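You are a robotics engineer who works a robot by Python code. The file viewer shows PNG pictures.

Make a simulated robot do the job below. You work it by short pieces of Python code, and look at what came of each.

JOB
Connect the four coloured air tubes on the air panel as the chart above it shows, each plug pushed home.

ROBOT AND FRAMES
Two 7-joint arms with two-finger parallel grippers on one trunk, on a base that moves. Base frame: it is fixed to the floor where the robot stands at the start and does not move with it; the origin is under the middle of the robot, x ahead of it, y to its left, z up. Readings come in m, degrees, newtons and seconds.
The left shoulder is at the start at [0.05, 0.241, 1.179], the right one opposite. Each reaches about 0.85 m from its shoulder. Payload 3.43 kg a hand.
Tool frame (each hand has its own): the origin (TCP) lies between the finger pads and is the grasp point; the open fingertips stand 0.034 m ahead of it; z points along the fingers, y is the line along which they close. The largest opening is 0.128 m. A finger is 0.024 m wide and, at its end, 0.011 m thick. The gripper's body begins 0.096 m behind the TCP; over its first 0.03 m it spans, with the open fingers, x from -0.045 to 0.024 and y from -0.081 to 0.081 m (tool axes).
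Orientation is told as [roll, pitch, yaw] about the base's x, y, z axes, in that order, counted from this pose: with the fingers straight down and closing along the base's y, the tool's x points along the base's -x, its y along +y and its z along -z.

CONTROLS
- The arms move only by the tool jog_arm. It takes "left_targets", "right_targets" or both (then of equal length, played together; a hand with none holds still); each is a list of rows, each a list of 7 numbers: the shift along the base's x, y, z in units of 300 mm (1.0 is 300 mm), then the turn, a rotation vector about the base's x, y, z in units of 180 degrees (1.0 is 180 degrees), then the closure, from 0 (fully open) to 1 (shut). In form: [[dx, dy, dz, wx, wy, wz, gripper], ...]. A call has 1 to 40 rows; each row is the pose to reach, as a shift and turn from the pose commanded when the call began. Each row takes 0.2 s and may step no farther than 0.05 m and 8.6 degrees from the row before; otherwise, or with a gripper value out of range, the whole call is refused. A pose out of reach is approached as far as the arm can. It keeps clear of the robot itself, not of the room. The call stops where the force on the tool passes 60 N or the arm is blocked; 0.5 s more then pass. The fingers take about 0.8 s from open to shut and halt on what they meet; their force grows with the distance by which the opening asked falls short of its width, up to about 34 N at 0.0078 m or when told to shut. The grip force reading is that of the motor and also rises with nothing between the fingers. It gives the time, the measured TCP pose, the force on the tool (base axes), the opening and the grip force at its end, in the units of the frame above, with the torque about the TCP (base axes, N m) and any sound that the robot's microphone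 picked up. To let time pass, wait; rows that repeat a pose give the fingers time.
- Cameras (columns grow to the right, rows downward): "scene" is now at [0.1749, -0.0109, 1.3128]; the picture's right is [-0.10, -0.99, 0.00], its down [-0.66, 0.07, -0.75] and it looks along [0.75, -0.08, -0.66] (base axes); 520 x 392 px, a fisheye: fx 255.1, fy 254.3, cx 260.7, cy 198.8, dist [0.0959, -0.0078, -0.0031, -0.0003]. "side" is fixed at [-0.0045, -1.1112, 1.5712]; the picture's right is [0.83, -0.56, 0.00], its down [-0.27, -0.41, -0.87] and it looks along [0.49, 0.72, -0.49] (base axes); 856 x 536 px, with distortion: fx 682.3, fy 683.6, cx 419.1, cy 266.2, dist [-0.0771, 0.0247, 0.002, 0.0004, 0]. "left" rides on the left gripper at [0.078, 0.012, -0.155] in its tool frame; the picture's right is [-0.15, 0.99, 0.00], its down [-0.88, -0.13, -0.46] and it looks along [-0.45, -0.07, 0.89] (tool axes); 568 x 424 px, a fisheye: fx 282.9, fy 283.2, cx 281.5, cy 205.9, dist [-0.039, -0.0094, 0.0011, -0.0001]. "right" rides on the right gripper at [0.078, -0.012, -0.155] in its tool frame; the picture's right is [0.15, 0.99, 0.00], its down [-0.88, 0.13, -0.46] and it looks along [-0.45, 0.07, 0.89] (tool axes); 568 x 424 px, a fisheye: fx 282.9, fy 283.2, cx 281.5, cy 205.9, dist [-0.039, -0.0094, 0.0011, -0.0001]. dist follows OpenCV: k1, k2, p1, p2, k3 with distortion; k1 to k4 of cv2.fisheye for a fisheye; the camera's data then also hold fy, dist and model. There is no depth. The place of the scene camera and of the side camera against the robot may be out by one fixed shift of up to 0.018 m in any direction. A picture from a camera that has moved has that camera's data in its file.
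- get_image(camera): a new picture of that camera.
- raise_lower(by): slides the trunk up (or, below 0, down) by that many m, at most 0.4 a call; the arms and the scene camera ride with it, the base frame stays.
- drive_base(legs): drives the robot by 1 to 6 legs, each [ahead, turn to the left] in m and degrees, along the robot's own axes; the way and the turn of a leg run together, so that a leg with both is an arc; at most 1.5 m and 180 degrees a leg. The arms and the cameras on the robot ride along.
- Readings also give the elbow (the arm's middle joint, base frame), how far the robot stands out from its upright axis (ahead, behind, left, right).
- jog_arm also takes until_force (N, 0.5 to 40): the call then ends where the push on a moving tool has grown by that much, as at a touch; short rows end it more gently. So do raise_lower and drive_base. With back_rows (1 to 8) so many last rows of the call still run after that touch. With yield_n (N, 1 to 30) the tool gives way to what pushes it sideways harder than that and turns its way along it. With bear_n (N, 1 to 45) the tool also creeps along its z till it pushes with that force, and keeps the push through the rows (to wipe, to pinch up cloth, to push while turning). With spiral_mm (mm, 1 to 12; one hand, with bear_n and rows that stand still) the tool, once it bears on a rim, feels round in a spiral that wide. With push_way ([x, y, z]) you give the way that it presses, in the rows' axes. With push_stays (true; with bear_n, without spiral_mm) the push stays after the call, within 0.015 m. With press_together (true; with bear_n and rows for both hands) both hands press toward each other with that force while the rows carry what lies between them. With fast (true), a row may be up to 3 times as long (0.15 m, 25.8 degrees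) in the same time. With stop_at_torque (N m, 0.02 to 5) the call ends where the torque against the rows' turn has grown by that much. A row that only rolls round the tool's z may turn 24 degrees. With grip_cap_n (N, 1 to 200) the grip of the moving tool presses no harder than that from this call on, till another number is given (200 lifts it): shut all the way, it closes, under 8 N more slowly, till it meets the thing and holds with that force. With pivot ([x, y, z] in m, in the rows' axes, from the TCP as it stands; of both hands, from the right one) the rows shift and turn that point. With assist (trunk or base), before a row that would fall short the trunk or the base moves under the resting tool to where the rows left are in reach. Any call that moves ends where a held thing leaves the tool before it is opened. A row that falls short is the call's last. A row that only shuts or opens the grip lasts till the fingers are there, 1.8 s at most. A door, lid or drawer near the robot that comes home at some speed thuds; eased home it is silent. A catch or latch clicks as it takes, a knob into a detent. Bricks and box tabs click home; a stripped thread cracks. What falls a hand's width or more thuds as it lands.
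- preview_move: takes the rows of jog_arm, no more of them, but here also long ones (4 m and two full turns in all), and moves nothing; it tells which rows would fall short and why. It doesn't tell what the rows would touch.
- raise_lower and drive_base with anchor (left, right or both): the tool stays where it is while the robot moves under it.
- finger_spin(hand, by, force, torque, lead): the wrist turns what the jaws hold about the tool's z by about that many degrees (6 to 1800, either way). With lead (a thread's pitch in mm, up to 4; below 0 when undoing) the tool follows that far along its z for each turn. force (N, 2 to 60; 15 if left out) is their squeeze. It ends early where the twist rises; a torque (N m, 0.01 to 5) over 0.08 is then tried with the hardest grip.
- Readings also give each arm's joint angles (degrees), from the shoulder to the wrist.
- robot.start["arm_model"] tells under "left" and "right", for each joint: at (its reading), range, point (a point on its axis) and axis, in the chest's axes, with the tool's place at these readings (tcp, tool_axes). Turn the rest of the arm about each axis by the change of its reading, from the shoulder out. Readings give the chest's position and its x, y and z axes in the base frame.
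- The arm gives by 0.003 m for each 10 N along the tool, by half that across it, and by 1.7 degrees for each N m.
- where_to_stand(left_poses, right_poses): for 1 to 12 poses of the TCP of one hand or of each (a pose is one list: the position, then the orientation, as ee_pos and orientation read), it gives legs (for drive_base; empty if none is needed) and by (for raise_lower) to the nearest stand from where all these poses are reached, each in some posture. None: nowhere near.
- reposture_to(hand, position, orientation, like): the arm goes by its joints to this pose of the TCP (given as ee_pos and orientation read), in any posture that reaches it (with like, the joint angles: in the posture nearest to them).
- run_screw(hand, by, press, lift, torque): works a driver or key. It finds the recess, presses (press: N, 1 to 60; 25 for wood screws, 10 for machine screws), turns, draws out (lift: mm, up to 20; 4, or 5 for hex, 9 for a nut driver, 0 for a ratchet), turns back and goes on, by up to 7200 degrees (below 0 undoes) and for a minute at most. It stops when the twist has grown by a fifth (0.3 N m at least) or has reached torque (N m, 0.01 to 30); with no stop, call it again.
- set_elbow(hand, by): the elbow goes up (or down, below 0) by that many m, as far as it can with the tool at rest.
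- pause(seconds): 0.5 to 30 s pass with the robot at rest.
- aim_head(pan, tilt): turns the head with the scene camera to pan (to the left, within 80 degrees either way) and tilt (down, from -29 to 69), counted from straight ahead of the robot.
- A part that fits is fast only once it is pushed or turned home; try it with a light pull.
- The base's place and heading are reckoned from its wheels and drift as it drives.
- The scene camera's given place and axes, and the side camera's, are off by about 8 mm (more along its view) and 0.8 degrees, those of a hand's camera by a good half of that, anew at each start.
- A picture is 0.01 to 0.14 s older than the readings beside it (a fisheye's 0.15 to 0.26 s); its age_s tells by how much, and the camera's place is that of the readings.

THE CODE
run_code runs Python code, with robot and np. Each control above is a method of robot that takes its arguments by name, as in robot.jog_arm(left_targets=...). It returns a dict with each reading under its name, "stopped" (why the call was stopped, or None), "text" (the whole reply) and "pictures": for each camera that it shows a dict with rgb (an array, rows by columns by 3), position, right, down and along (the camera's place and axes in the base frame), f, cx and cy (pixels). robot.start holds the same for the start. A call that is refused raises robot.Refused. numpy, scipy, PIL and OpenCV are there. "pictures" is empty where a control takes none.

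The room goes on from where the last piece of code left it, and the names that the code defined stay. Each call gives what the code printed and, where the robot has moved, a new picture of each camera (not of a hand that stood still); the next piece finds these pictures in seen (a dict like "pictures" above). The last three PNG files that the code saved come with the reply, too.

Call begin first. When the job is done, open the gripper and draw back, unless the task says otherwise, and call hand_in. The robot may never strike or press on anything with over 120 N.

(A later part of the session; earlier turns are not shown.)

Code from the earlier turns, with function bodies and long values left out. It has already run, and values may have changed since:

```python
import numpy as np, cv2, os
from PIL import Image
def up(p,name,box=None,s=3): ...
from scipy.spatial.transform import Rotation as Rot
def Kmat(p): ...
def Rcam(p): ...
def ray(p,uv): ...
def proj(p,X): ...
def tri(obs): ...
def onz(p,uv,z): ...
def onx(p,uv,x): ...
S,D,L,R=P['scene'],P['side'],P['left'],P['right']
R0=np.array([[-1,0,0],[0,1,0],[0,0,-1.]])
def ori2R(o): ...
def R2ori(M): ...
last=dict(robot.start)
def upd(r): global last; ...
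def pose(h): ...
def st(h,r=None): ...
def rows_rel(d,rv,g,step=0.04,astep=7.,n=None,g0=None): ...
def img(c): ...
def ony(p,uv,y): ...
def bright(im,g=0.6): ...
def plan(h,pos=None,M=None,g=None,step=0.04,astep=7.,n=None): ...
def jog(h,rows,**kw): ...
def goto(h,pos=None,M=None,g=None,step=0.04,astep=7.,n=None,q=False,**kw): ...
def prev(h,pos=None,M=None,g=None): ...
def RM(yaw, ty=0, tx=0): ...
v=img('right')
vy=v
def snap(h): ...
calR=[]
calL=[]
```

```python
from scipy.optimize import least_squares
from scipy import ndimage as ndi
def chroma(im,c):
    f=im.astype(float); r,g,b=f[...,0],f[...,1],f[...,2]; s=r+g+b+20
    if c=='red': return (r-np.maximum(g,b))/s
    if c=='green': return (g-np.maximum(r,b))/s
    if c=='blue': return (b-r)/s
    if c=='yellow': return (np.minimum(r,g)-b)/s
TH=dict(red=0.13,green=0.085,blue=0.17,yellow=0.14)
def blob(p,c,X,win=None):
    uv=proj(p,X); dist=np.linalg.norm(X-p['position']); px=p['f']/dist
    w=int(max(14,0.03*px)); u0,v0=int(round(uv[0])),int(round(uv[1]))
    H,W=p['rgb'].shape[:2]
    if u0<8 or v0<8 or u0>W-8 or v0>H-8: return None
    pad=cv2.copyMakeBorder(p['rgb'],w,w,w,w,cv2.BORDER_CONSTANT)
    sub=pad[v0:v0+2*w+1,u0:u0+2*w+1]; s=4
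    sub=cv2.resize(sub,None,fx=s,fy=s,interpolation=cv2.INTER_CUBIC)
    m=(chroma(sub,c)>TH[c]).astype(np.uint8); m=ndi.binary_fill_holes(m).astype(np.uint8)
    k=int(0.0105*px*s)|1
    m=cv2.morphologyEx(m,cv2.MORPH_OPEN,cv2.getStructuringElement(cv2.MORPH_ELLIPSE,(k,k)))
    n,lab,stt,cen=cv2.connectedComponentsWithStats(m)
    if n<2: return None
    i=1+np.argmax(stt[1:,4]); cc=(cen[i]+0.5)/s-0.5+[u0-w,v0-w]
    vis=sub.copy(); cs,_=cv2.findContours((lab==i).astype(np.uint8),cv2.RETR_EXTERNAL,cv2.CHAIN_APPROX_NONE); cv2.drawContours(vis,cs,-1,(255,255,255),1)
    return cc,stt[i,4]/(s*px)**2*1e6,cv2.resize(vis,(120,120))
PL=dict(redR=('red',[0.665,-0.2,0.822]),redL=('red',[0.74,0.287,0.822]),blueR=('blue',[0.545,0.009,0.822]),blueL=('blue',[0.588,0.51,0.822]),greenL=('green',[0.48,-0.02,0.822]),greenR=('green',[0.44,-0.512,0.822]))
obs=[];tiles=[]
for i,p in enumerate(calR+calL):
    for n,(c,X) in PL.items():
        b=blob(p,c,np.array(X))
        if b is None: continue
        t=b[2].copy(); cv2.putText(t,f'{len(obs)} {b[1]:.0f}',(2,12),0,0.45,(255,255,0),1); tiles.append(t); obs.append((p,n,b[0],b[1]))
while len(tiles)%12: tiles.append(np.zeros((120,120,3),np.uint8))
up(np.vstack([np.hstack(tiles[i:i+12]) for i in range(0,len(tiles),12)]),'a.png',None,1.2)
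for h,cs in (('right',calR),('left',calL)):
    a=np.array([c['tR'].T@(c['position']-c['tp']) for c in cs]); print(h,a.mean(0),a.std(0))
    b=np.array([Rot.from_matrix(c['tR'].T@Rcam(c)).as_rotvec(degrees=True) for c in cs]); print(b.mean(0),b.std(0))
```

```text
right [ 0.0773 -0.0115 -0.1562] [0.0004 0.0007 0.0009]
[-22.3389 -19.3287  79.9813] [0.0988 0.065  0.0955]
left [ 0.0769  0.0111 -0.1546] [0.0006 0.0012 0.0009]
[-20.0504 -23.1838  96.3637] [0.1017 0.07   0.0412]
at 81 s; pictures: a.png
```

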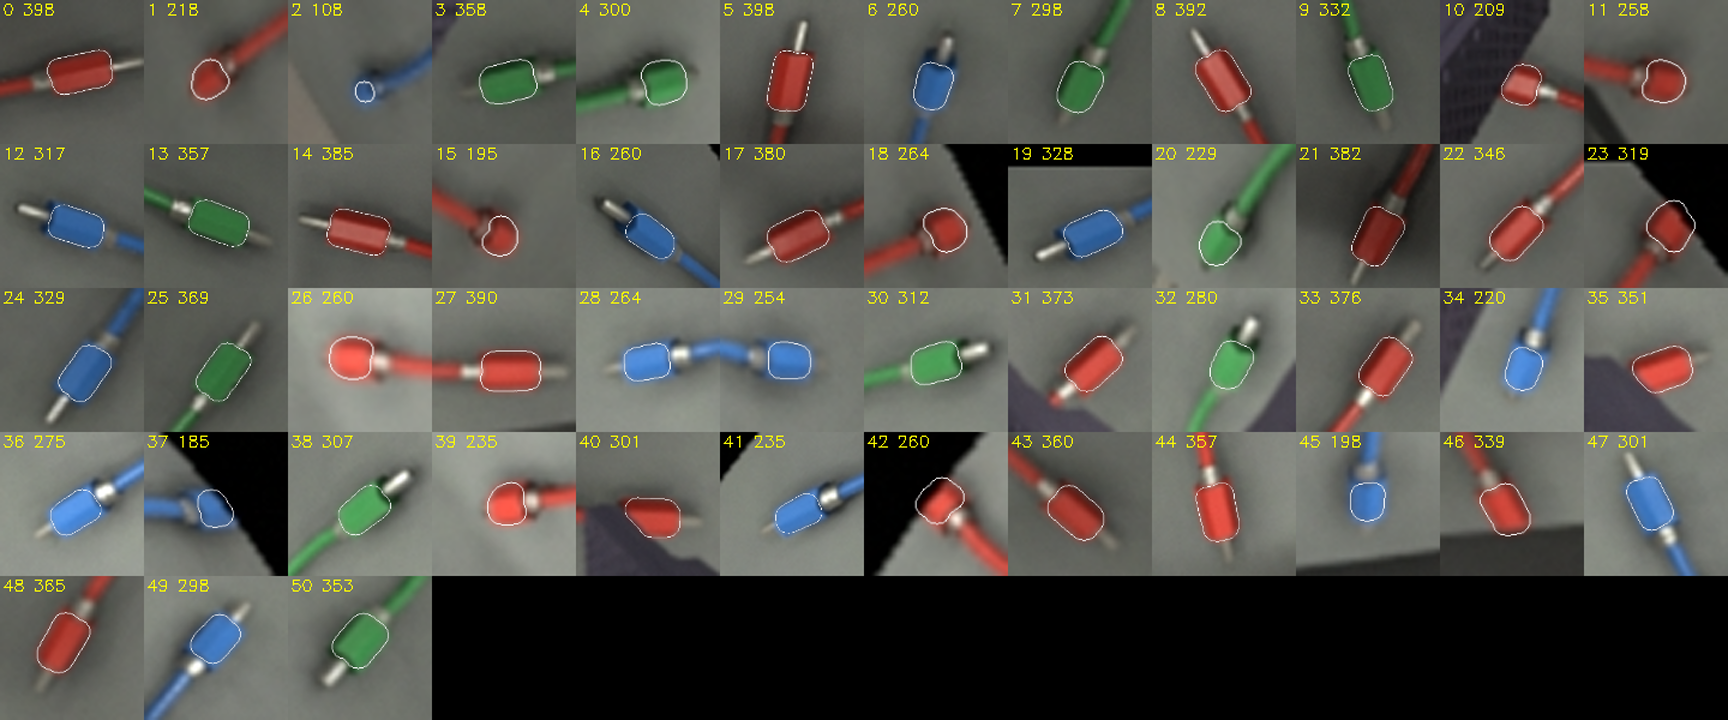

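```python
bad={2,10,23,37,40,42,35,46,15,1,18,11}
O=[o for i,o in enumerate(obs) if i not in bad]
names=list(PL)
nomT={};nomR={}
for h,cs in (('right',calR),('left',calL)):
    nomT[h]=np.mean([c['tR'].T@(c['position']-c['tp']) for c in cs],0)
    nomR[h]=Rot.from_matrix([c['tR'].T@Rcam(c) for c in cs]).mean().as_matrix()
def corr(p,x,mode):
    q=dict(p);h=p['h']
    if mode=='cam': Rc=Rcam(p);c=p['position']
    elif mode=='tcp': Rc=p['tR']@nomR[h];c=p['tp']+p['tR']@nomT[h]
    else:
        Rc=Rot.from_matrix([Rcam(p),p['tR']@nomR[h]]).mean().as_matrix(); c=(p['position']+p['tp']+p['tR']@nomT[h])/2
    q['position']=c+Rc@x[:3]; R2=Rc@Rot.from_rotvec(x[3:6]).as_matrix()
    q['right'],q['down'],q['along']=R2.T
    return q
def res(x,mode):
    out=[]
    for p,n,uv,a in O:
        q=corr(p,x[:6] if p['h']=='right' else x[6:12],mode); i=names.index(n)
        out+=list(proj(q,x[12+3*i:15+3*i])-uv)
    out+=list(x[[0,1,2,6,7,8]]/0.004*0.5)+list(x[[3,4,5,9,10,11]]/0.008*0.5)
    zs=x[14::3]; out+=list((zs-zs.mean())/0.001)
    return np.array(out)
x0=np.r_[np.zeros(12),np.concatenate([PL[n][1] for n in names])]
fits={}
for mode in('cam','tcp','avg'):
    s=least_squares(res,x0,args=(mode,),x_scale=0.001,loss='soft_l1'); fits[mode]=s
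    print(mode,'rms',np.sqrt(np.mean(s.fun[:2*len(O)]**2)))
    print(' R',s.x[:3]*1000,np.degrees(s.x[3:6]),' L',s.x[6:9]*1000,np.degrees(s.x[9:12])); print(s.x[12:].reshape(-1,3))
    print(' sd',(np.sqrt(np.diag(np.linalg.inv(s.jac.T@s.jac)))*np.sqrt(np.mean(s.fun[:2*len(O)]**2))*1000).round(2))
```

```text
cam rms 0.4999356043353129
 R [-2.9028  1.0022 -4.1599] [0.2842 0.0409 0.2217]  L [-0.7651  6.8342 -7.272 ] [ 0.3349 -0.0024 -0.315 ]
[[ 0.6654 -0.202   0.8317]
 [ 0.7449  0.2889  0.8317]
 [ 0.5483  0.007   0.8317]
 [ 0.5875  0.5052  0.8316]
 [ 0.4827 -0.022   0.832 ]
 [ 0.4386 -0.5162  0.8319]]
 sd [0.72 1.27 0.93 2.97 2.   2.2  1.04 1.28 0.92 2.97 2.5  1.55 0.4  0.35 1.1  0.62 0.42 1.14 0.3  0.41 1.01 0.74 1.28 1.15 0.35 0.39 1.07 1.14 1.49
 1.16]
tcp rms 0.5092900089551957
 R [-3.6021 -0.5113 -4.1408] [0.1182 0.1514 0.2613]  L [ 0.947   4.0633 -4.3871] [ 0.2358 -0.2829 -0.383 ]
[[ 0.6654 -0.2021  0.8299]
 [ 0.743   0.2878  0.8295]
 [ 0.5477  0.0077  0.83  ]
 [ 0.5865  0.5028  0.8298]
 [ 0.4825 -0.0209  0.8297]
 [ 0.4386 -0.5176  0.8297]]
 sd [0.76 1.26 0.89 3.04 2.12 2.28 1.08 1.2  0.96 2.9  2.61 1.53 0.42 0.38 1.08 0.67 0.44 1.13 0.3  0.41 1.01 0.68 1.28 1.14 0.34 0.4  1.06 1.17 1.5
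 1.15]
avg rms 0.4048110568552078
 R [-3.2943  0.4971 -4.3302] [0.2173 0.1008 0.2427]  L [ 0.1975  5.6946 -6.0457] [ 0.3031 -0.1541 -0.3514]
[[ 0.6654 -0.202   0.8311]
 [ 0.7439  0.2883  0.8308]
 [ 0.548   0.0074  0.8311]
 [ 0.587   0.504   0.831 ]
 [ 0.4826 -0.0214  0.8311]
 [ 0.4386 -0.5169  0.8311]]
 sd [0.58 0.99 0.72 2.37 1.62 1.76 0.82 0.97 0.72 2.3  2.   1.21 0.32 0.29 0.85 0.5  0.34 0.89 0.23 0.32 0.79 0.54 1.01 0.9  0.27 0.31 0.83 0.9  1.18
 0.91]
at 81 s; pictures: none, as the robot has not moved
```

```python
CAL={'right':fits['avg'].x[:6].copy(),'left':fits['avg'].x[6:12].copy()}
PLG={n:fits['avg'].x[12+3*i:15+3*i].copy() for i,n in enumerate(names)}
def C(p): return corr(p,CAL[p['h']],'avg')
def toolcam(h,p):
    q=dict(p); x=CAL[h]; q['position']=nomT[h]+nomR[h]@x[:3]; R2=nomR[h]@Rot.from_rotvec(x[3:6]).as_matrix(); q['right'],q['down'],q['along']=R2.T; return q
TC={'right':toolcam('right',calR[0]),'left':toolcam('left',calL[0])}
def draw(p,polys,name=None,box=None,s=3,col=(0,255,255),g=0.7,dots=[]):
    im=bright(p['rgb'],g); box=box or (0,0,im.shape[1],im.shape[0])
    box=[int(b) for b in box]
    im=cv2.copyMakeBorder(im,200,200,200,200,cv2.BORDER_CONSTANT)[box[1]+200:box[3]+200,box[0]+200:box[2]+200]
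    im=cv2.resize(np.ascontiguousarray(im),None,fx=s,fy=s,interpolation=cv2.INTER_CUBIC)
    for P_ in polys:
        P_=np.array(P_,float); Q=np.concatenate([np.linspace(P_[i],P_[i+1],8) for i in range(len(P_)-1)]) if len(P_)<12 else P_
        uv=(proj(p,Q)-box[:2]+0.5)*s-0.5
        cv2.polylines(im,[np.round(uv*16).astype(np.int32)],False,col,1,cv2.LINE_AA,4)
    for d in dots:
        uv=(proj(p,d)-box[:2]+0.5)*s-0.5; cv2.drawMarker(im,(int(round(uv[0])),int(round(uv[1]))),(255,0,255),cv2.MARKER_CROSS,9,1)
    if name: Image.fromarray(im).save(name)
    return im
fing=[[[0.012,y,-0.09],[0.012,y,0.034],[-0.012,y,0.034],[-0.012,y,-0.09]] for y in(-0.064,0.064)]+[[[0.012,y,0.034],[0.012,y*0.075/0.064,0.034]] for y in(-0.064,0.064)]+[[[0.024,-0.081,-0.096],[0.024,0.081,-0.096]]]
a=draw(TC['right'],fing,None,(30,130,550,400),3); b=draw(TC['left'],fing,None,(30,130,550,400),3)
Image.fromarray(np.vstack([a,b])).save('a.png')
print(TC['right']['position'],TC['left']['position'])
for uv in [(111,252),(88,297),(465,287),(485,322),(56,352),(508,370)]:
    print(uv,[onx(TC['right'],uv,x) for x in(0.014,0.024)])
```

```text
[ 0.0784 -0.015  -0.1603] [ 0.0745  0.011  -0.1625]
(111, 252) [array([ 0.014 , -0.0698, -0.088 ]), array([ 0.024 , -0.0613, -0.0992])]
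(88, 297) [array([ 0.014 , -0.0668, -0.1122]), array([ 0.024 , -0.0588, -0.1196])]
(465, 287) [array([ 0.014 ,  0.076 , -0.0881]), array([ 0.024 ,  0.0618, -0.0993])]
(485, 322) [array([ 0.014 ,  0.075 , -0.1101]), array([ 0.024 ,  0.061 , -0.1179])]
(56, 352) [array([ 0.014 , -0.067 , -0.1361]), array([ 0.024 , -0.0589, -0.1399])]
(508, 370) [array([ 0.014 ,  0.0738, -0.1358]), array([ 0.024 ,  0.06  , -0.1396])]
at 81 s; pictures: a.png
```

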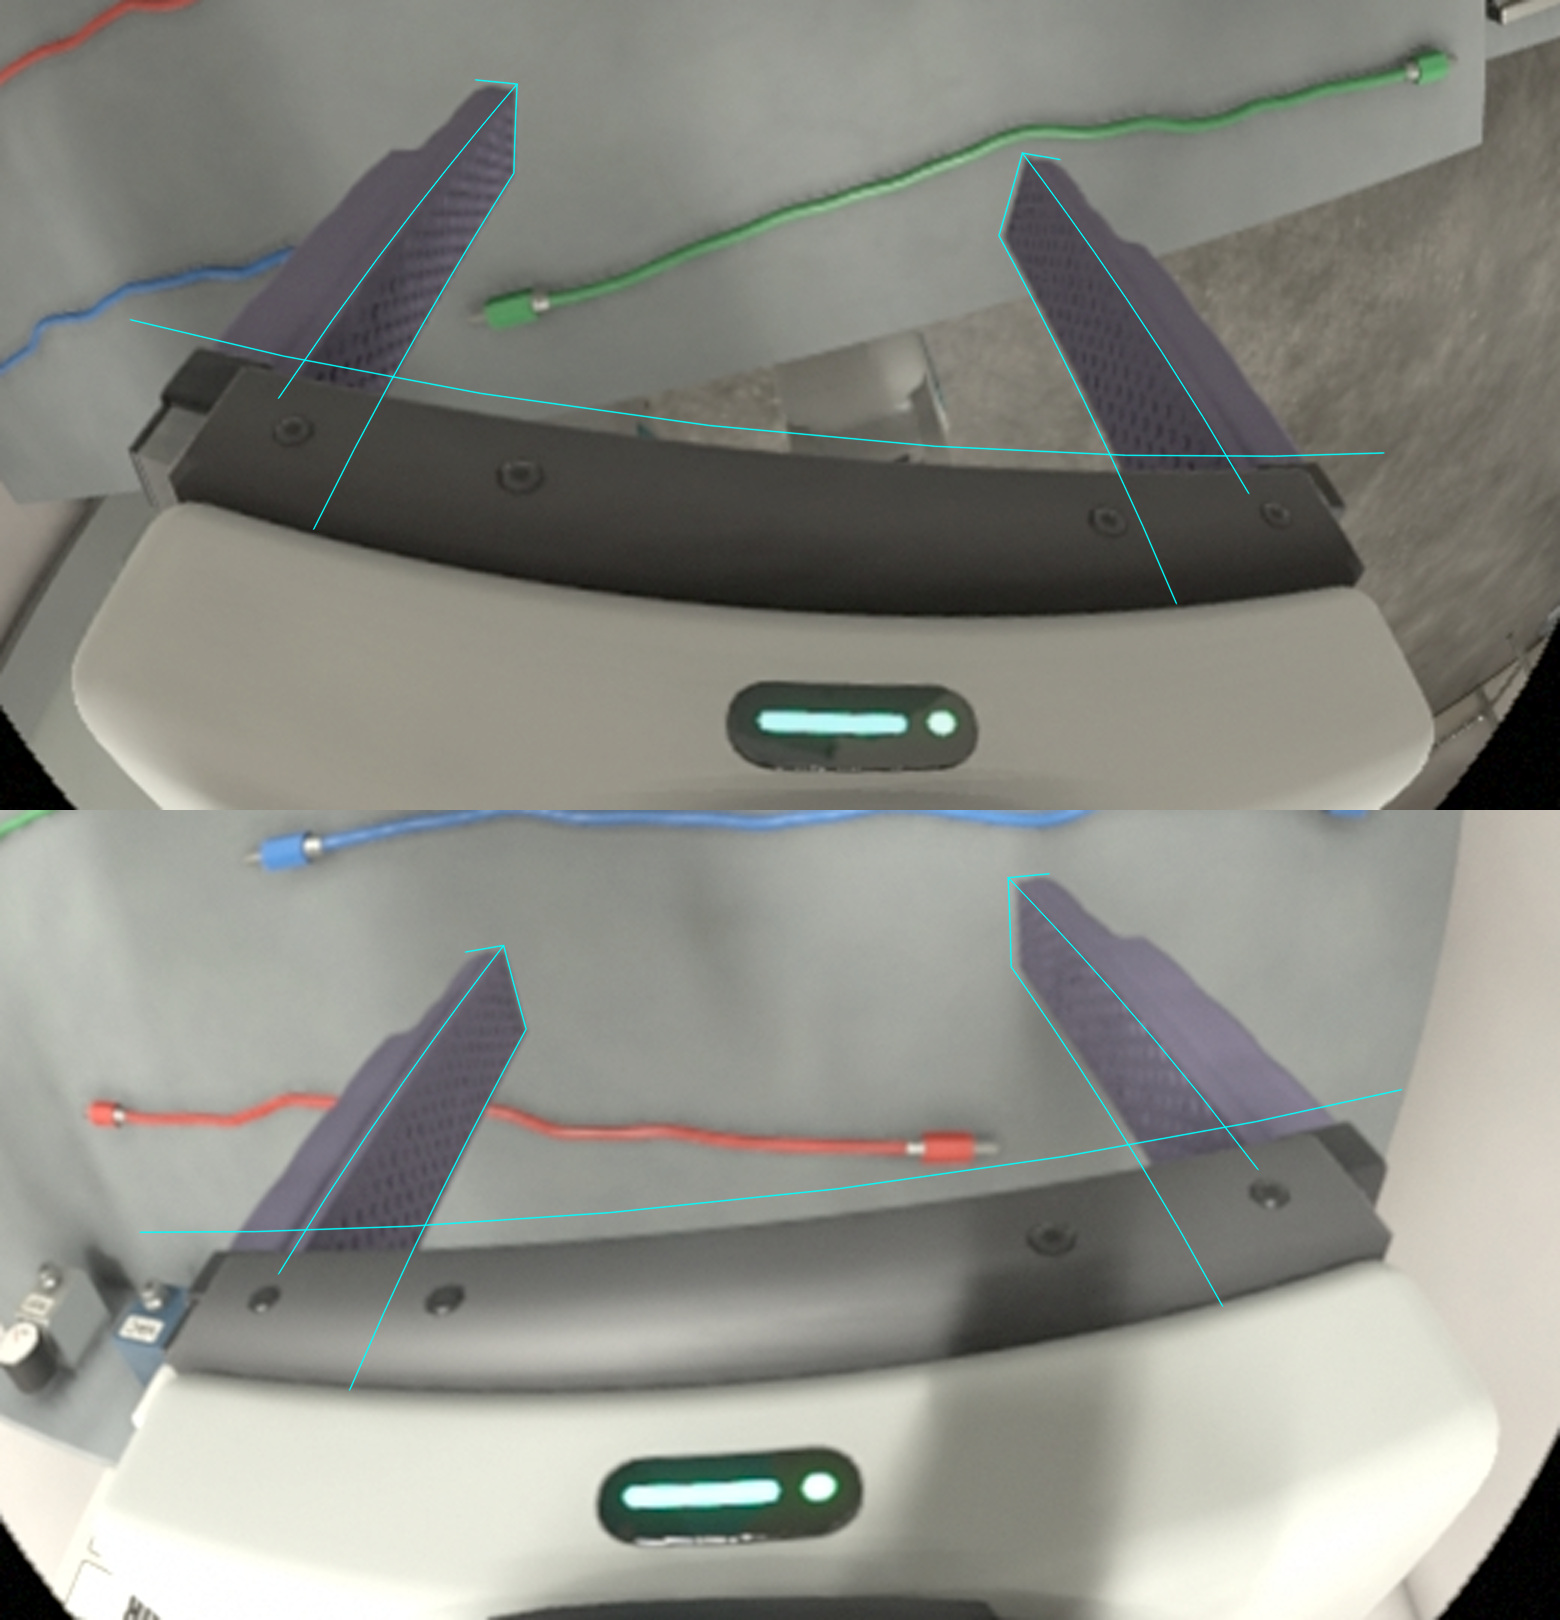

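```python
D2=seen['side']
a=draw(D,[],None,(0,230,260,536),3); b=draw(D2,[],None,(60,200,320,506),3)
Image.fromarray(np.hstack([a,b])).save('a.png')
a=draw(C(calL[8]),[],None,(368,40,568,360),3); b=draw(C(calR[1]),[],None,(368,40,568,360),3)
Image.fromarray(np.hstack([a,b])).save('b.png')
```

```text
at 81 s; pictures: a.png, b.png
```

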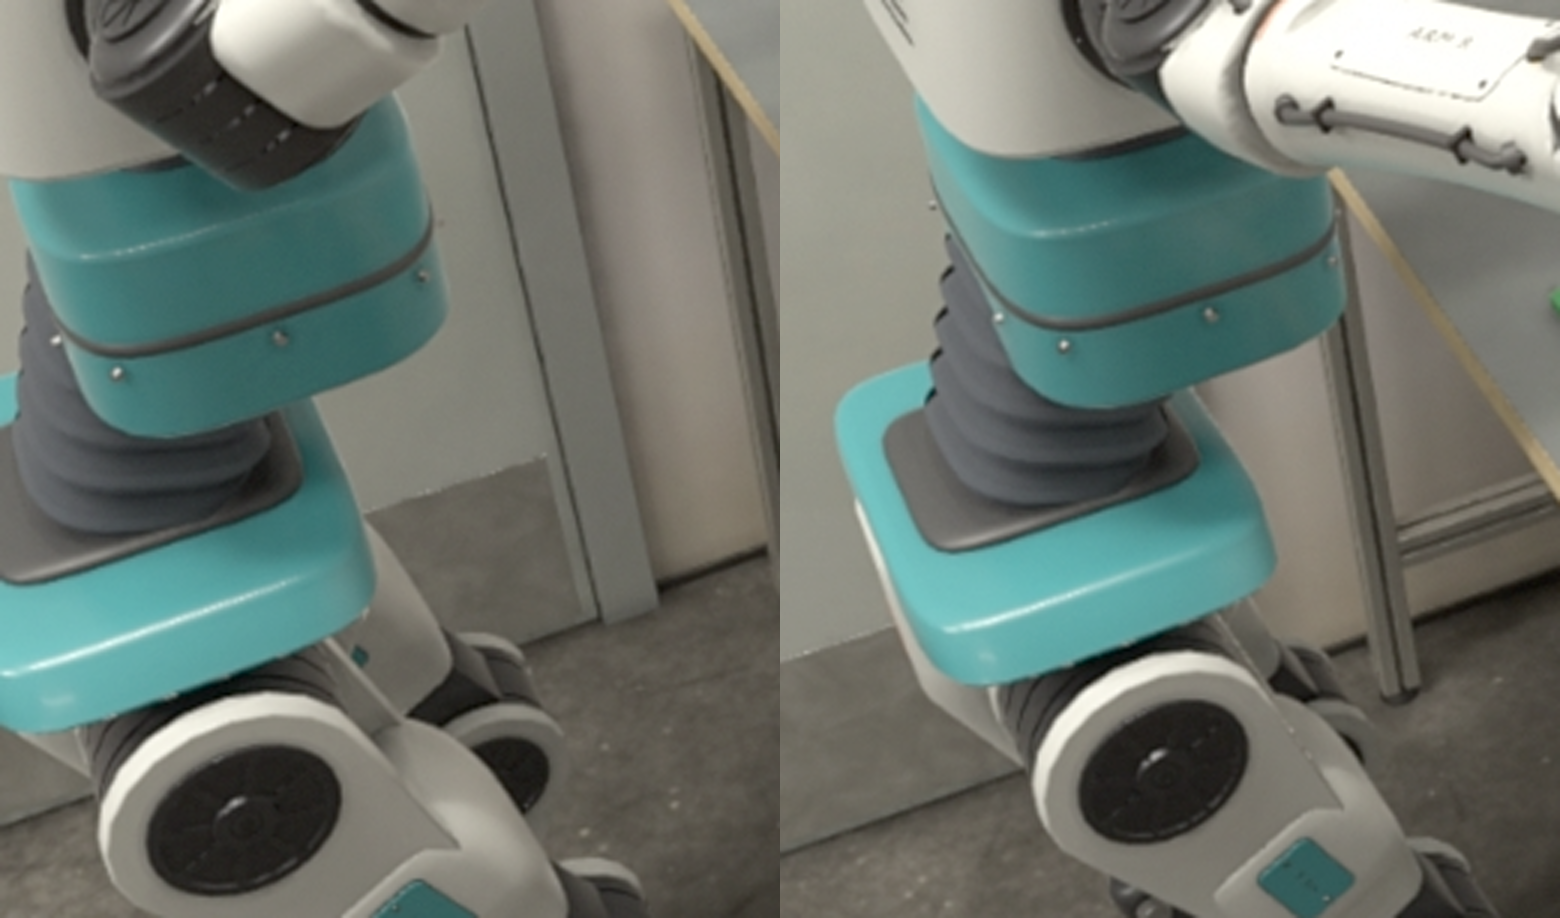

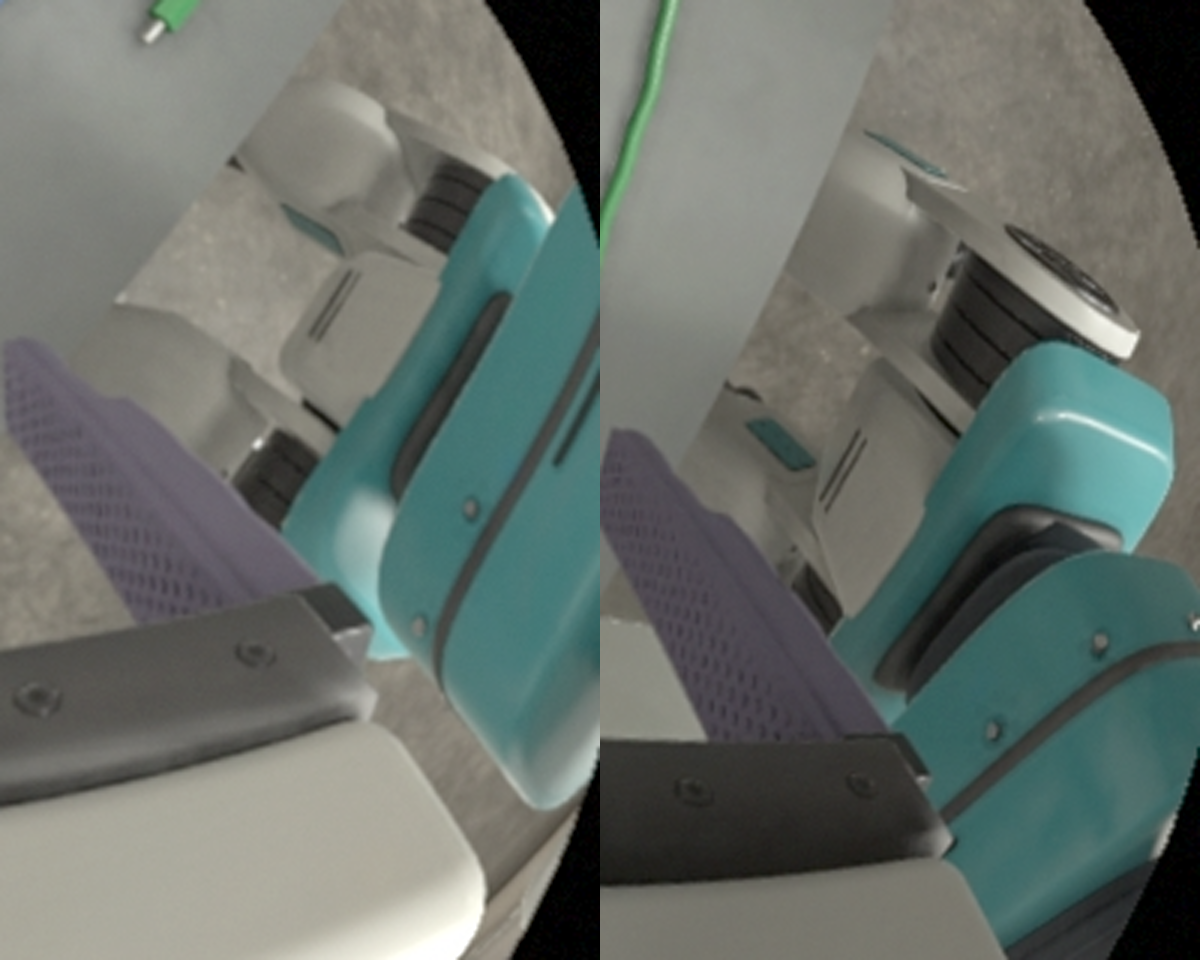

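```python
Ds=dict(D2); Ds['position']=D2['position']-np.array([0.177,0.001,0])
def pa(u,v): return (u/3,230+v/3)
def pb(u,v): return (60+(u-780)/3,200+v/3)
for n,a,b in [('screw1',(118,373),(1064,346)),('screw2',(280,338),(1211,315)),('screw3',(422,275),(1332,260)),('waist bottom',(165,436),(1105,407)),('waist bottom front',(440,325),(1343,310)),('hip plate front low',(368,605),(1272,580)),('plate top front',(300,590),(1205,575)),('hip centre',(243,820),(1163,772)),('grey corner',(20,583),(955,551))]:
    print(n,*tri([(D,pa(*a)),(Ds,pb(*b))]))
q=C(calR[1]);print(onz(q,(368+(888-600)/3,40+0/3),0.822),onz(q,(368+(700-600)/3,40+430/3),0.822))
q=C(calL[8]);print(onz(q,(368+(343)/3,40+0/3),0.822),onz(q,(368+(100)/3,40+320/3),0.822))
vyc=dict(vy);vyc['h']='right';vyc=corr(vyc,CAL['right'],'cam')
for n,uv,z in [('plugR',(230,199.5),0.831),('tip',(247,197.5),0.831),('plugL',(45,223),0.831),('panel back bottom',(285,217.5),0.822),('pbb2',(190,229),0.822),('pbb3',(60,239),0.822),('bracket',(288,170),0.825),('bracket2',(313,167),0.825),('table back',(300,104),0.822),('tb2',(190,123),0.822),('tb corner',(423,100),0.822),('panel top R back',(333,237),0.98),('panel top R front',(334,245),0.98)]:
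    print(n,onz(vyc,uv,z))
```

```text
screw1 [-0.0269 -0.1184  0.9663] [1.5, 1.4]
screw2 [ 0.0493 -0.1362  0.9684] [1.4, 1.3]
screw3 [ 0.126  -0.1198  0.9693] [1.4, 1.3]
waist bottom [-0.0154 -0.1333  0.931 ] [1.2, 1.1]
waist bottom front [ 0.1297 -0.1146  0.932 ] [1.2, 1.1]
hip plate front low [ 0.0539 -0.1435  0.7879] [0.0, 0.1]
plate top front [ 0.0244 -0.1044  0.7807] [1.3, 1.2]
hip centre [-0.0388 -0.1938  0.7231] [1.0, 1.0]
grey corner [-0.1045 -0.0847  0.8387] [0.9, 0.9]
[ 0.3935 -0.2754  0.822 ] [ 0.4056 -0.0747  0.822 ]
[ 0.4033 -0.1093  0.822 ] [0.4211 0.1244 0.822 ]
plugR [ 0.8753 -0.2726  0.831 ]
tip [ 0.8732 -0.3003  0.831 ]
plugL [0.9141 0.2176 0.831 ]
panel back bottom [ 0.8307 -0.3522  0.822 ]
pbb2 [ 0.8396 -0.1893  0.822 ]
pbb3 [0.8684 0.1739 0.822 ]
bracket [ 0.9031 -0.371   0.825 ]
bracket2 [ 0.9005 -0.4101  0.825 ]
table back [ 1.0048 -0.4103  0.822 ]
tb2 [ 1.0168 -0.2238  0.822 ]
tb corner [ 0.9845 -0.6245  0.822 ]
panel top R back [ 0.82   -0.4105  0.98  ]
panel top R front [ 0.8114 -0.4102  0.98  ]
at 81 s; pictures: none, as the robot has not moved
```

```python
goto('right',[0.66,-0.45,1.08],RM(60,0))
goto('left',[0.60,0.06,1.02],RM(20,15))
print(last['left_elbow'],last['stands out'])
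r=upd(robot.set_elbow(hand='left',by=-0.12)); print(r['text'])
```

```text
right t 82.8 pos [0.6621, -0.4511, 1.0801] ori [0.3, -0.2, 59.8] F [-1.0, 0.0, -1.0] T [-0.01, -0.03, 0.05] w 0.128 gf 0.2 stop None
left t 86.4 pos [0.6008, 0.0601, 1.0194] ori [-4.7, -14.0, 20.5] F [-0.1, -0.1, -0.1] T [-0.01, 0.0, 0.0] w 0.128 gf 0.0 stop None
[0.5079, 0.3572, 1.2521] [0.559, 0.28, 0.409, 0.57]
t: 87.6
left_ee_pos: [0.6011, 0.0601, 1.0196]
left_orientation: [-4.9, -13.9, 20.6]
left_ft_force: [0.1, -0.4, 0.0]
left_wrist_torque: [-0.03, 0.02, -0.03]
left_gripper_width: 0.128
left_grip_force: 0.0
left_joint angles: [79.4, 20.9, -66.4, 113.0, -107.6, 111.3, -76.5]
left_elbow: [0.5192, 0.3331, 1.1376]
right_ee_pos: [0.662, -0.4514, 1.0798]
right_orientation: [0.0, -0.3, 60.1]
right_ft_force: [0.2, -0.4, 0.0]
right_wrist_torque: [0.0, 0.0, 0.0]
right_gripper_width: 0.128
right_grip_force: 0.0
right_joint angles: [121.0, 62.3, -110.8, 77.9, 102.4, -99.7, -45.8]
right_elbow: [0.3707, -0.5055, 1.26]
trunk travel left (down, up): [-0.357, 0.044]
robot x, y, heading: [0.1785, 0.0014, 0.0]
stands out: [0.559, 0.28, 0.398, 0.57]
chest position: [0.1777, 0.0005, 1.1838]
chest axes: [[1.0, 0.0042, -0.0002], [-0.0042, 1.0, 0.0001], [0.0002, -0.0001, 1.0]]
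head pan, tilt: [-4.0, 40.1]
at 88 s; pictures: scene, right, left, side
```

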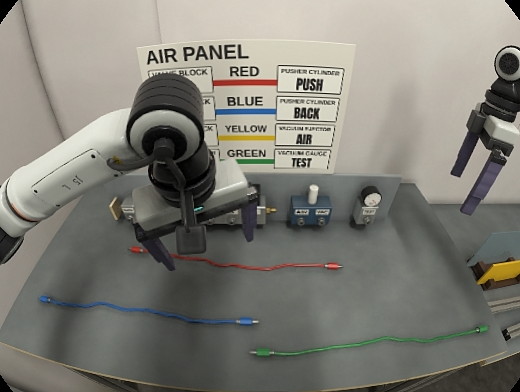

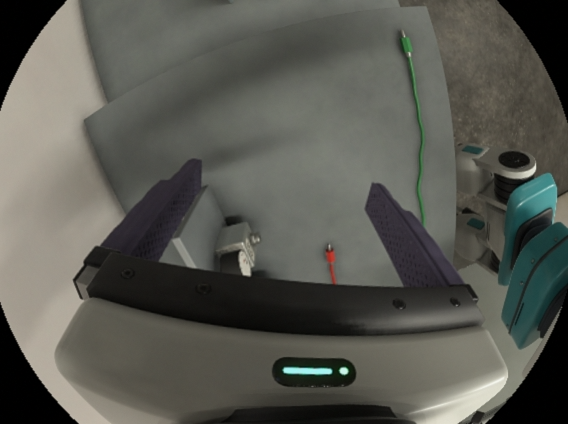

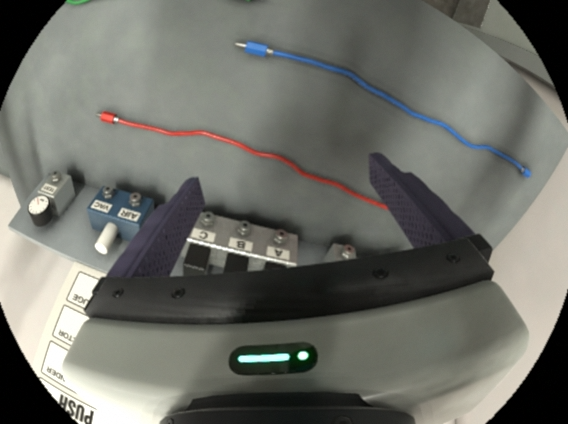

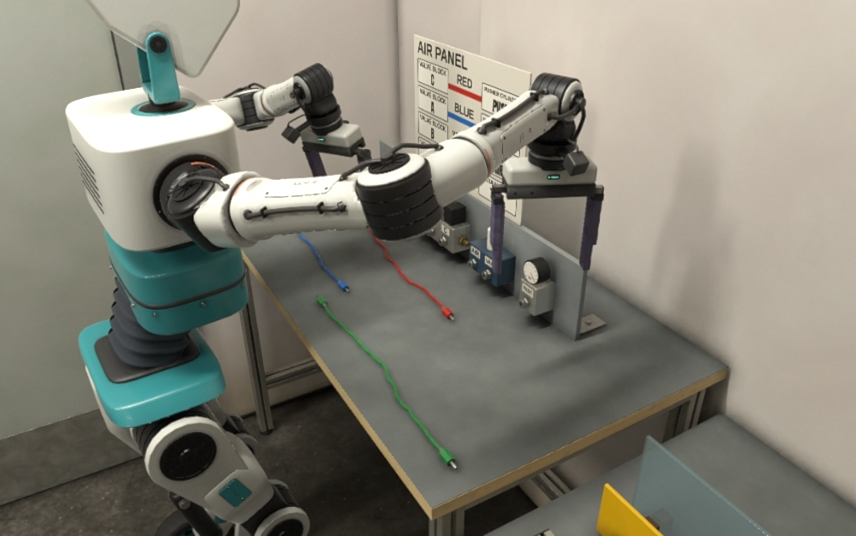

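```python
r=upd(robot.drive_base(legs=[[0.015,0],[0,40]],anchor='right')); print(r['text'])
upd(robot.aim_head(pan=-62,tilt=35))
```

```text
t: 90.8
left_ee_pos: [0.5943, 0.1509, 1.0206]
left_orientation: [-4.8, -13.9, 33.2]
left_ft_force: [-0.4, 0.6, -0.3]
left_wrist_torque: [-0.02, 0.02, 0.01]
left_gripper_width: 0.128
left_grip_force: 0.2
left_joint angles: [79.6, 21.2, -66.7, 113.1, -107.4, 111.1, -76.1]
left_elbow: [0.4542, 0.402, 1.1372]
right_ee_pos: [0.6622, -0.4512, 1.0805]
right_orientation: [-0.1, 0.0, 59.9]
right_ft_force: [-0.5, 0.5, 0.3]
right_wrist_torque: [0.0, 0.02, 0.02]
right_gripper_width: 0.128
right_grip_force: 0.1
right_joint angles: [128.1, 87.1, -105.6, 92.3, 92.9, -112.2, -41.8]
right_elbow: [0.3925, -0.5179, 1.2018]
trunk travel left (down, up): [-0.355, 0.046]
robot x, y, heading: [0.1896, -0.0, 12.5]
stands out: [0.468, 0.28, 0.4, 0.631]
chest position: [0.1941, 0.001, 1.1833]
chest axes: [[0.976, 0.2179, 0.0], [-0.2179, 0.976, -0.0001], [0.0, 0.0001, 1.0]]
head pan, tilt: [-4.0, 40.1]
cut short: leg 2
at 93 s; pictures: scene, left, side
```

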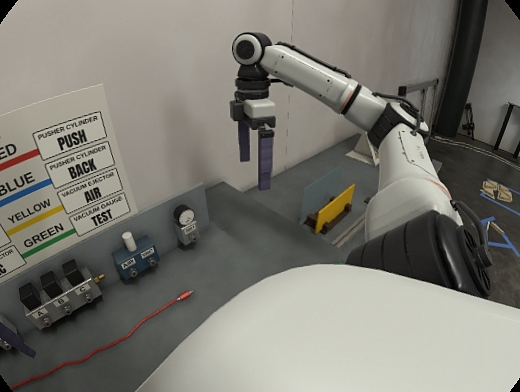

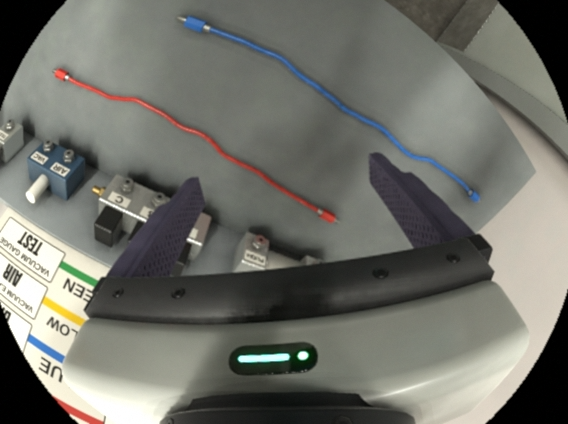

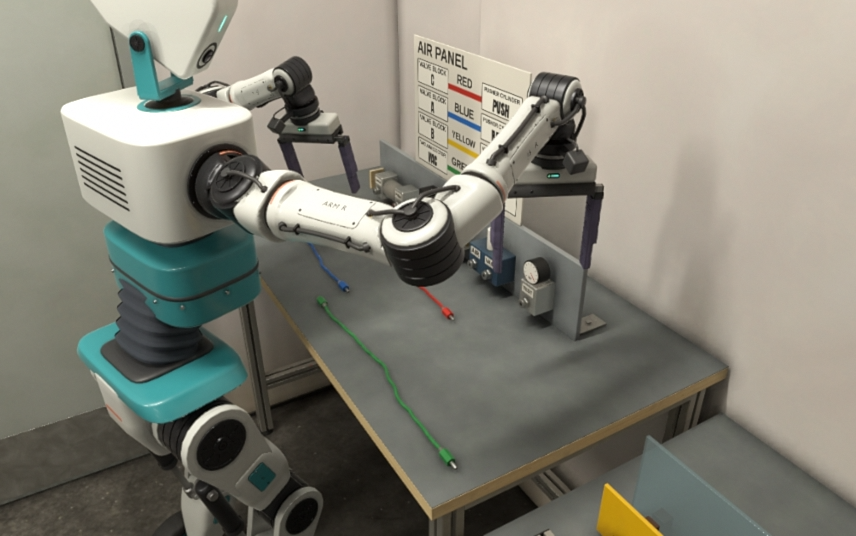

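```python
goto('right',[0.54,-0.37,1.02],RM(60,0)); print(last['right_joint angles'],last['right_elbow'],last['stands out'])
r=upd(robot.drive_base(legs=[[0,27]])); print(r['text'])
```

```text
right t 93.8 pos [0.5369, -0.3676, 1.0204] ori [-0.4, 0.1, 60.0] F [0.9, 0.2, -0.7] T [-0.01, 0.01, -0.01] w 0.128 gf 0.1 stop None
[121.7, 105.7, -100.7, 130.9, 96.7, -110.3, -20.1] [0.3076, -0.5325, 1.1486] [0.468, 0.28, 0.4, 0.606]
t: 95.8
left_ee_pos: [0.4901, 0.3096, 1.0209]
left_orientation: [-4.9, -13.9, 58.8]
left_ft_force: [-0.1, -0.2, 0.4]
left_wrist_torque: [0.02, 0.0, 0.0]
left_gripper_width: 0.128
left_grip_force: 0.0
left_joint angles: [79.4, 21.3, -67.0, 113.2, -107.7, 110.8, -76.1]
left_elbow: [0.2542, 0.4767, 1.1412]
right_ee_pos: [0.6625, -0.1834, 1.0208]
right_orientation: [-0.1, -0.1, 85.6]
right_ft_force: [0.4, 0.3, -0.4]
right_wrist_torque: [-0.01, -0.03, -0.01]
right_gripper_width: 0.128
right_grip_force: 0.1
right_joint angles: [121.6, 105.7, -100.6, 130.6, 96.9, -110.4, -20.4]
right_elbow: [0.5265, -0.4256, 1.1467]
trunk travel left (down, up): [-0.358, 0.043]
robot x, y, heading: [0.1963, 0.0037, 38.3]
stands out: [0.468, 0.28, 0.4, 0.606]
chest position: [0.1938, 0.0008, 1.1867]
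chest axes: [[0.7847, 0.6199, -0.0001], [-0.6199, 0.7847, -0.0001], [0.0, 0.0002, 1.0]]
head pan, tilt: [-62.1, 34.9]
at 96 s; pictures: scene, right, left, side
```

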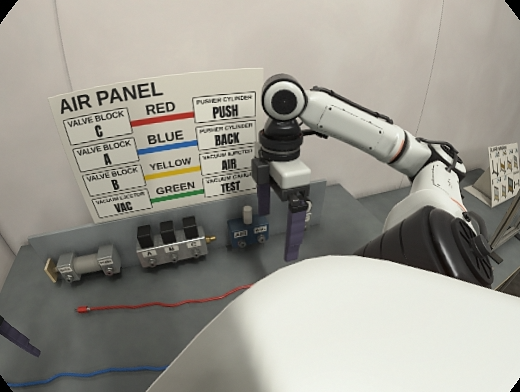

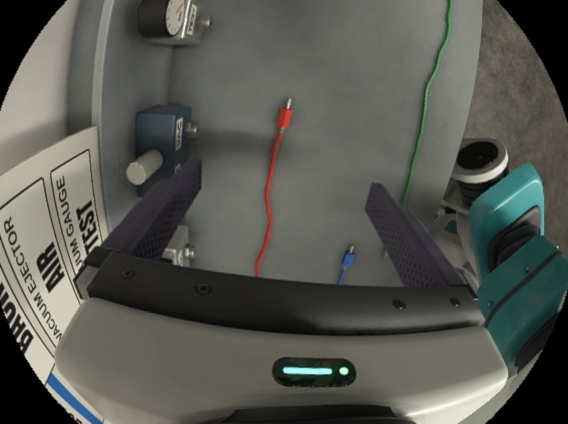

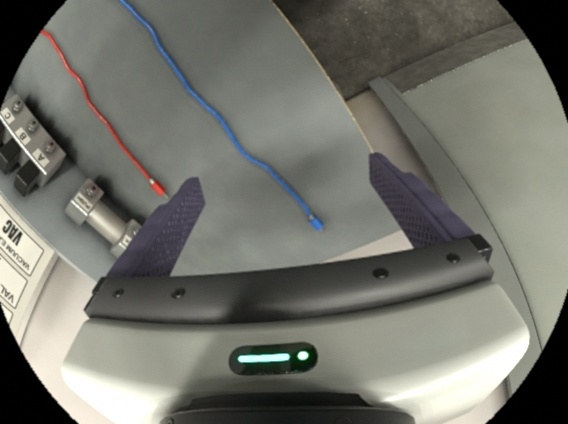

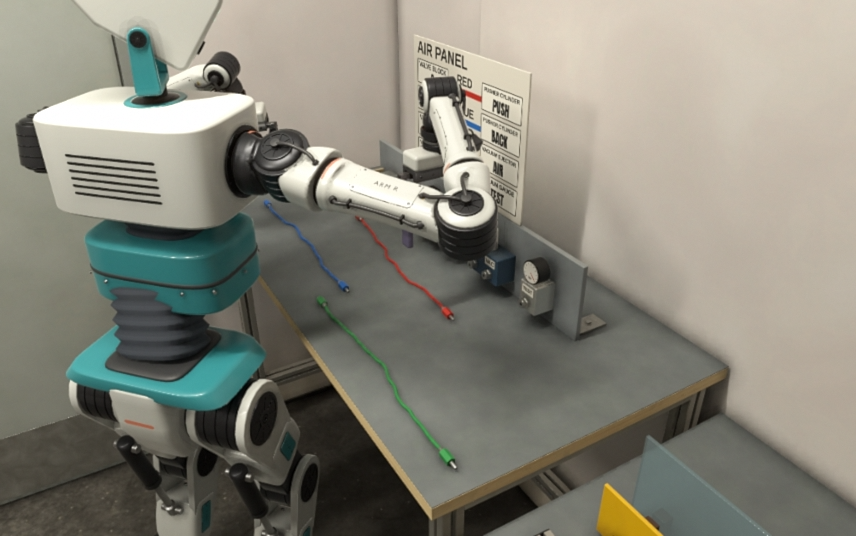

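```python
def Rp(yaw,tilt,lean=0):
    # tool yaw; tilt = fingers swing away from the camera side; lean about tool x
    return Rot.from_euler('z',yaw,degrees=True).as_matrix()@Rot.from_euler('y',-tilt,degrees=True).as_matrix()@Rot.from_euler('x',lean,degrees=True).as_matrix()@R0
G=lambda w:float(np.clip(1-w/0.128,0,1))
prev('right',[0.70,-0.34,1.05],Rp(86,15))
goto('right',[0.70,-0.34,1.05],Rp(86,15),g=G(0.10)); print(last['right_joint angles'],last['right_elbow'])
prev('right',[0.90,-0.34,1.05],Rp(86,15))
goto('right',[0.80,-0.34,1.05],Rp(86,15),step=0.025); print(last['right_joint angles'],last['right_elbow'])
ya=[snap('right')]
```

```text
every row is in reach
right t 97.2 pos [0.7002, -0.3386, 1.0482] ori [0.4, -15.1, 86.0] F [-0.2, 0.4, 0.3] T [0.01, -0.01, 0.01] w 0.1 gf 0.1 stop None
[95.1, 124.9, -75.4, 103.9, 106.2, -103.2, -64.8] [0.4204, -0.4649, 1.1782]
every row is in reach
right t 98.4 pos [0.8011, -0.3408, 1.049] ori [0.1, -14.9, 86.0] F [-1.1, 0.2, 0.2] T [0.0, -0.02, -0.04] w 0.1 gf 0.1 stop None
[92.2, 107.5, -76.5, 81.5, 101.7, -100.9, -70.9] [0.5113, -0.4397, 1.2019]
at 99 s; pictures: scene, right, side
```

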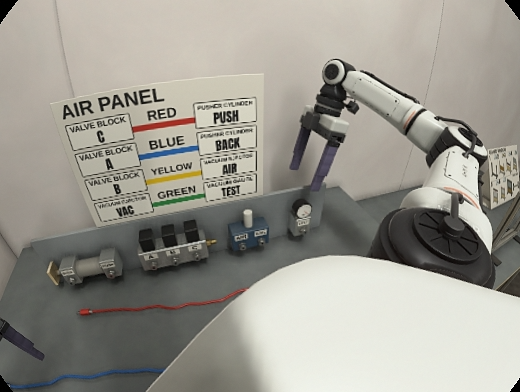

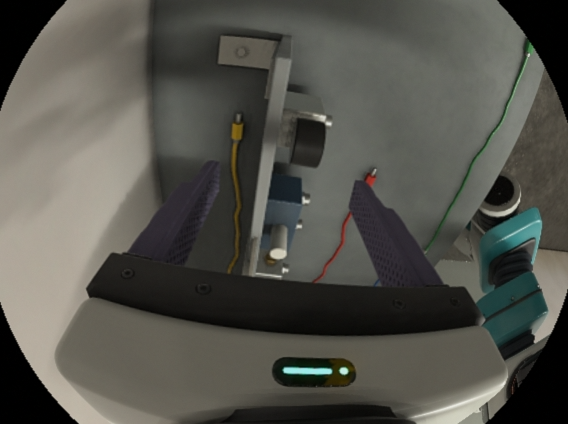

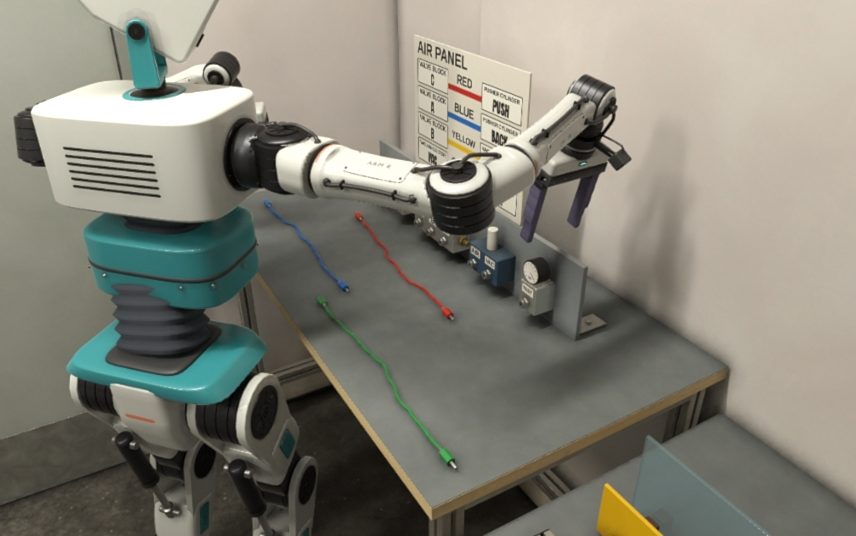

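```python
goto('right',[0.85,-0.34,1.05],Rp(86,15),step=0.025); ya.append(snap('right'))
goto('right',[0.895,-0.31,1.05],Rp(86,15),step=0.025); ya.append(snap('right')); print(last['right_joint angles'],last['right_elbow'])
o=[]
for p in ya:
    q=C(p); b=blob(q,'yellow',np.array([0.872,-0.272,0.831])); print(b[:2],onz(q,b[0],0.831)); o.append((q,b[0]))
print(tri(o))
Image.fromarray(np.hstack([draw(C(p),[],None,(130,0,400,290),2.5) for p in ya])).save('a.png')
```

```text
right t 99.8 pos [0.8497, -0.3393, 1.0516] ori [0.2, -15.0, 85.7] F [0.1, 0.4, 0.4] T [-0.03, -0.01, 0.02] w 0.1 gf 0.0 stop None
right t 101.4 pos [0.8958, -0.3112, 1.0513] ori [-0.4, -15.0, 86.1] F [-0.8, 0.2, -0.1] T [-0.02, -0.02, 0.0] w 0.1 gf 0.0 stop None
[90.4, 87.5, -72.3, 55.9, 94.7, -101.8, -77.2] [0.5977, -0.3774, 1.207]
(array([237.0632, 130.6965]), np.float64(399.55267657526525)) [ 0.8707 -0.2782  0.831 ]
(array([270.5727, 131.1513]), np.float64(404.7934581305202)) [ 0.8714 -0.277   0.831 ]
(array([305.5836, 116.6735]), np.float64(418.08217470128176)) [ 0.8726 -0.2773  0.831 ]
(array([ 0.8719, -0.2743,  0.8243]), [0.3, 0.4, 0.1])
at 102 s; pictures: scene, right, side
```

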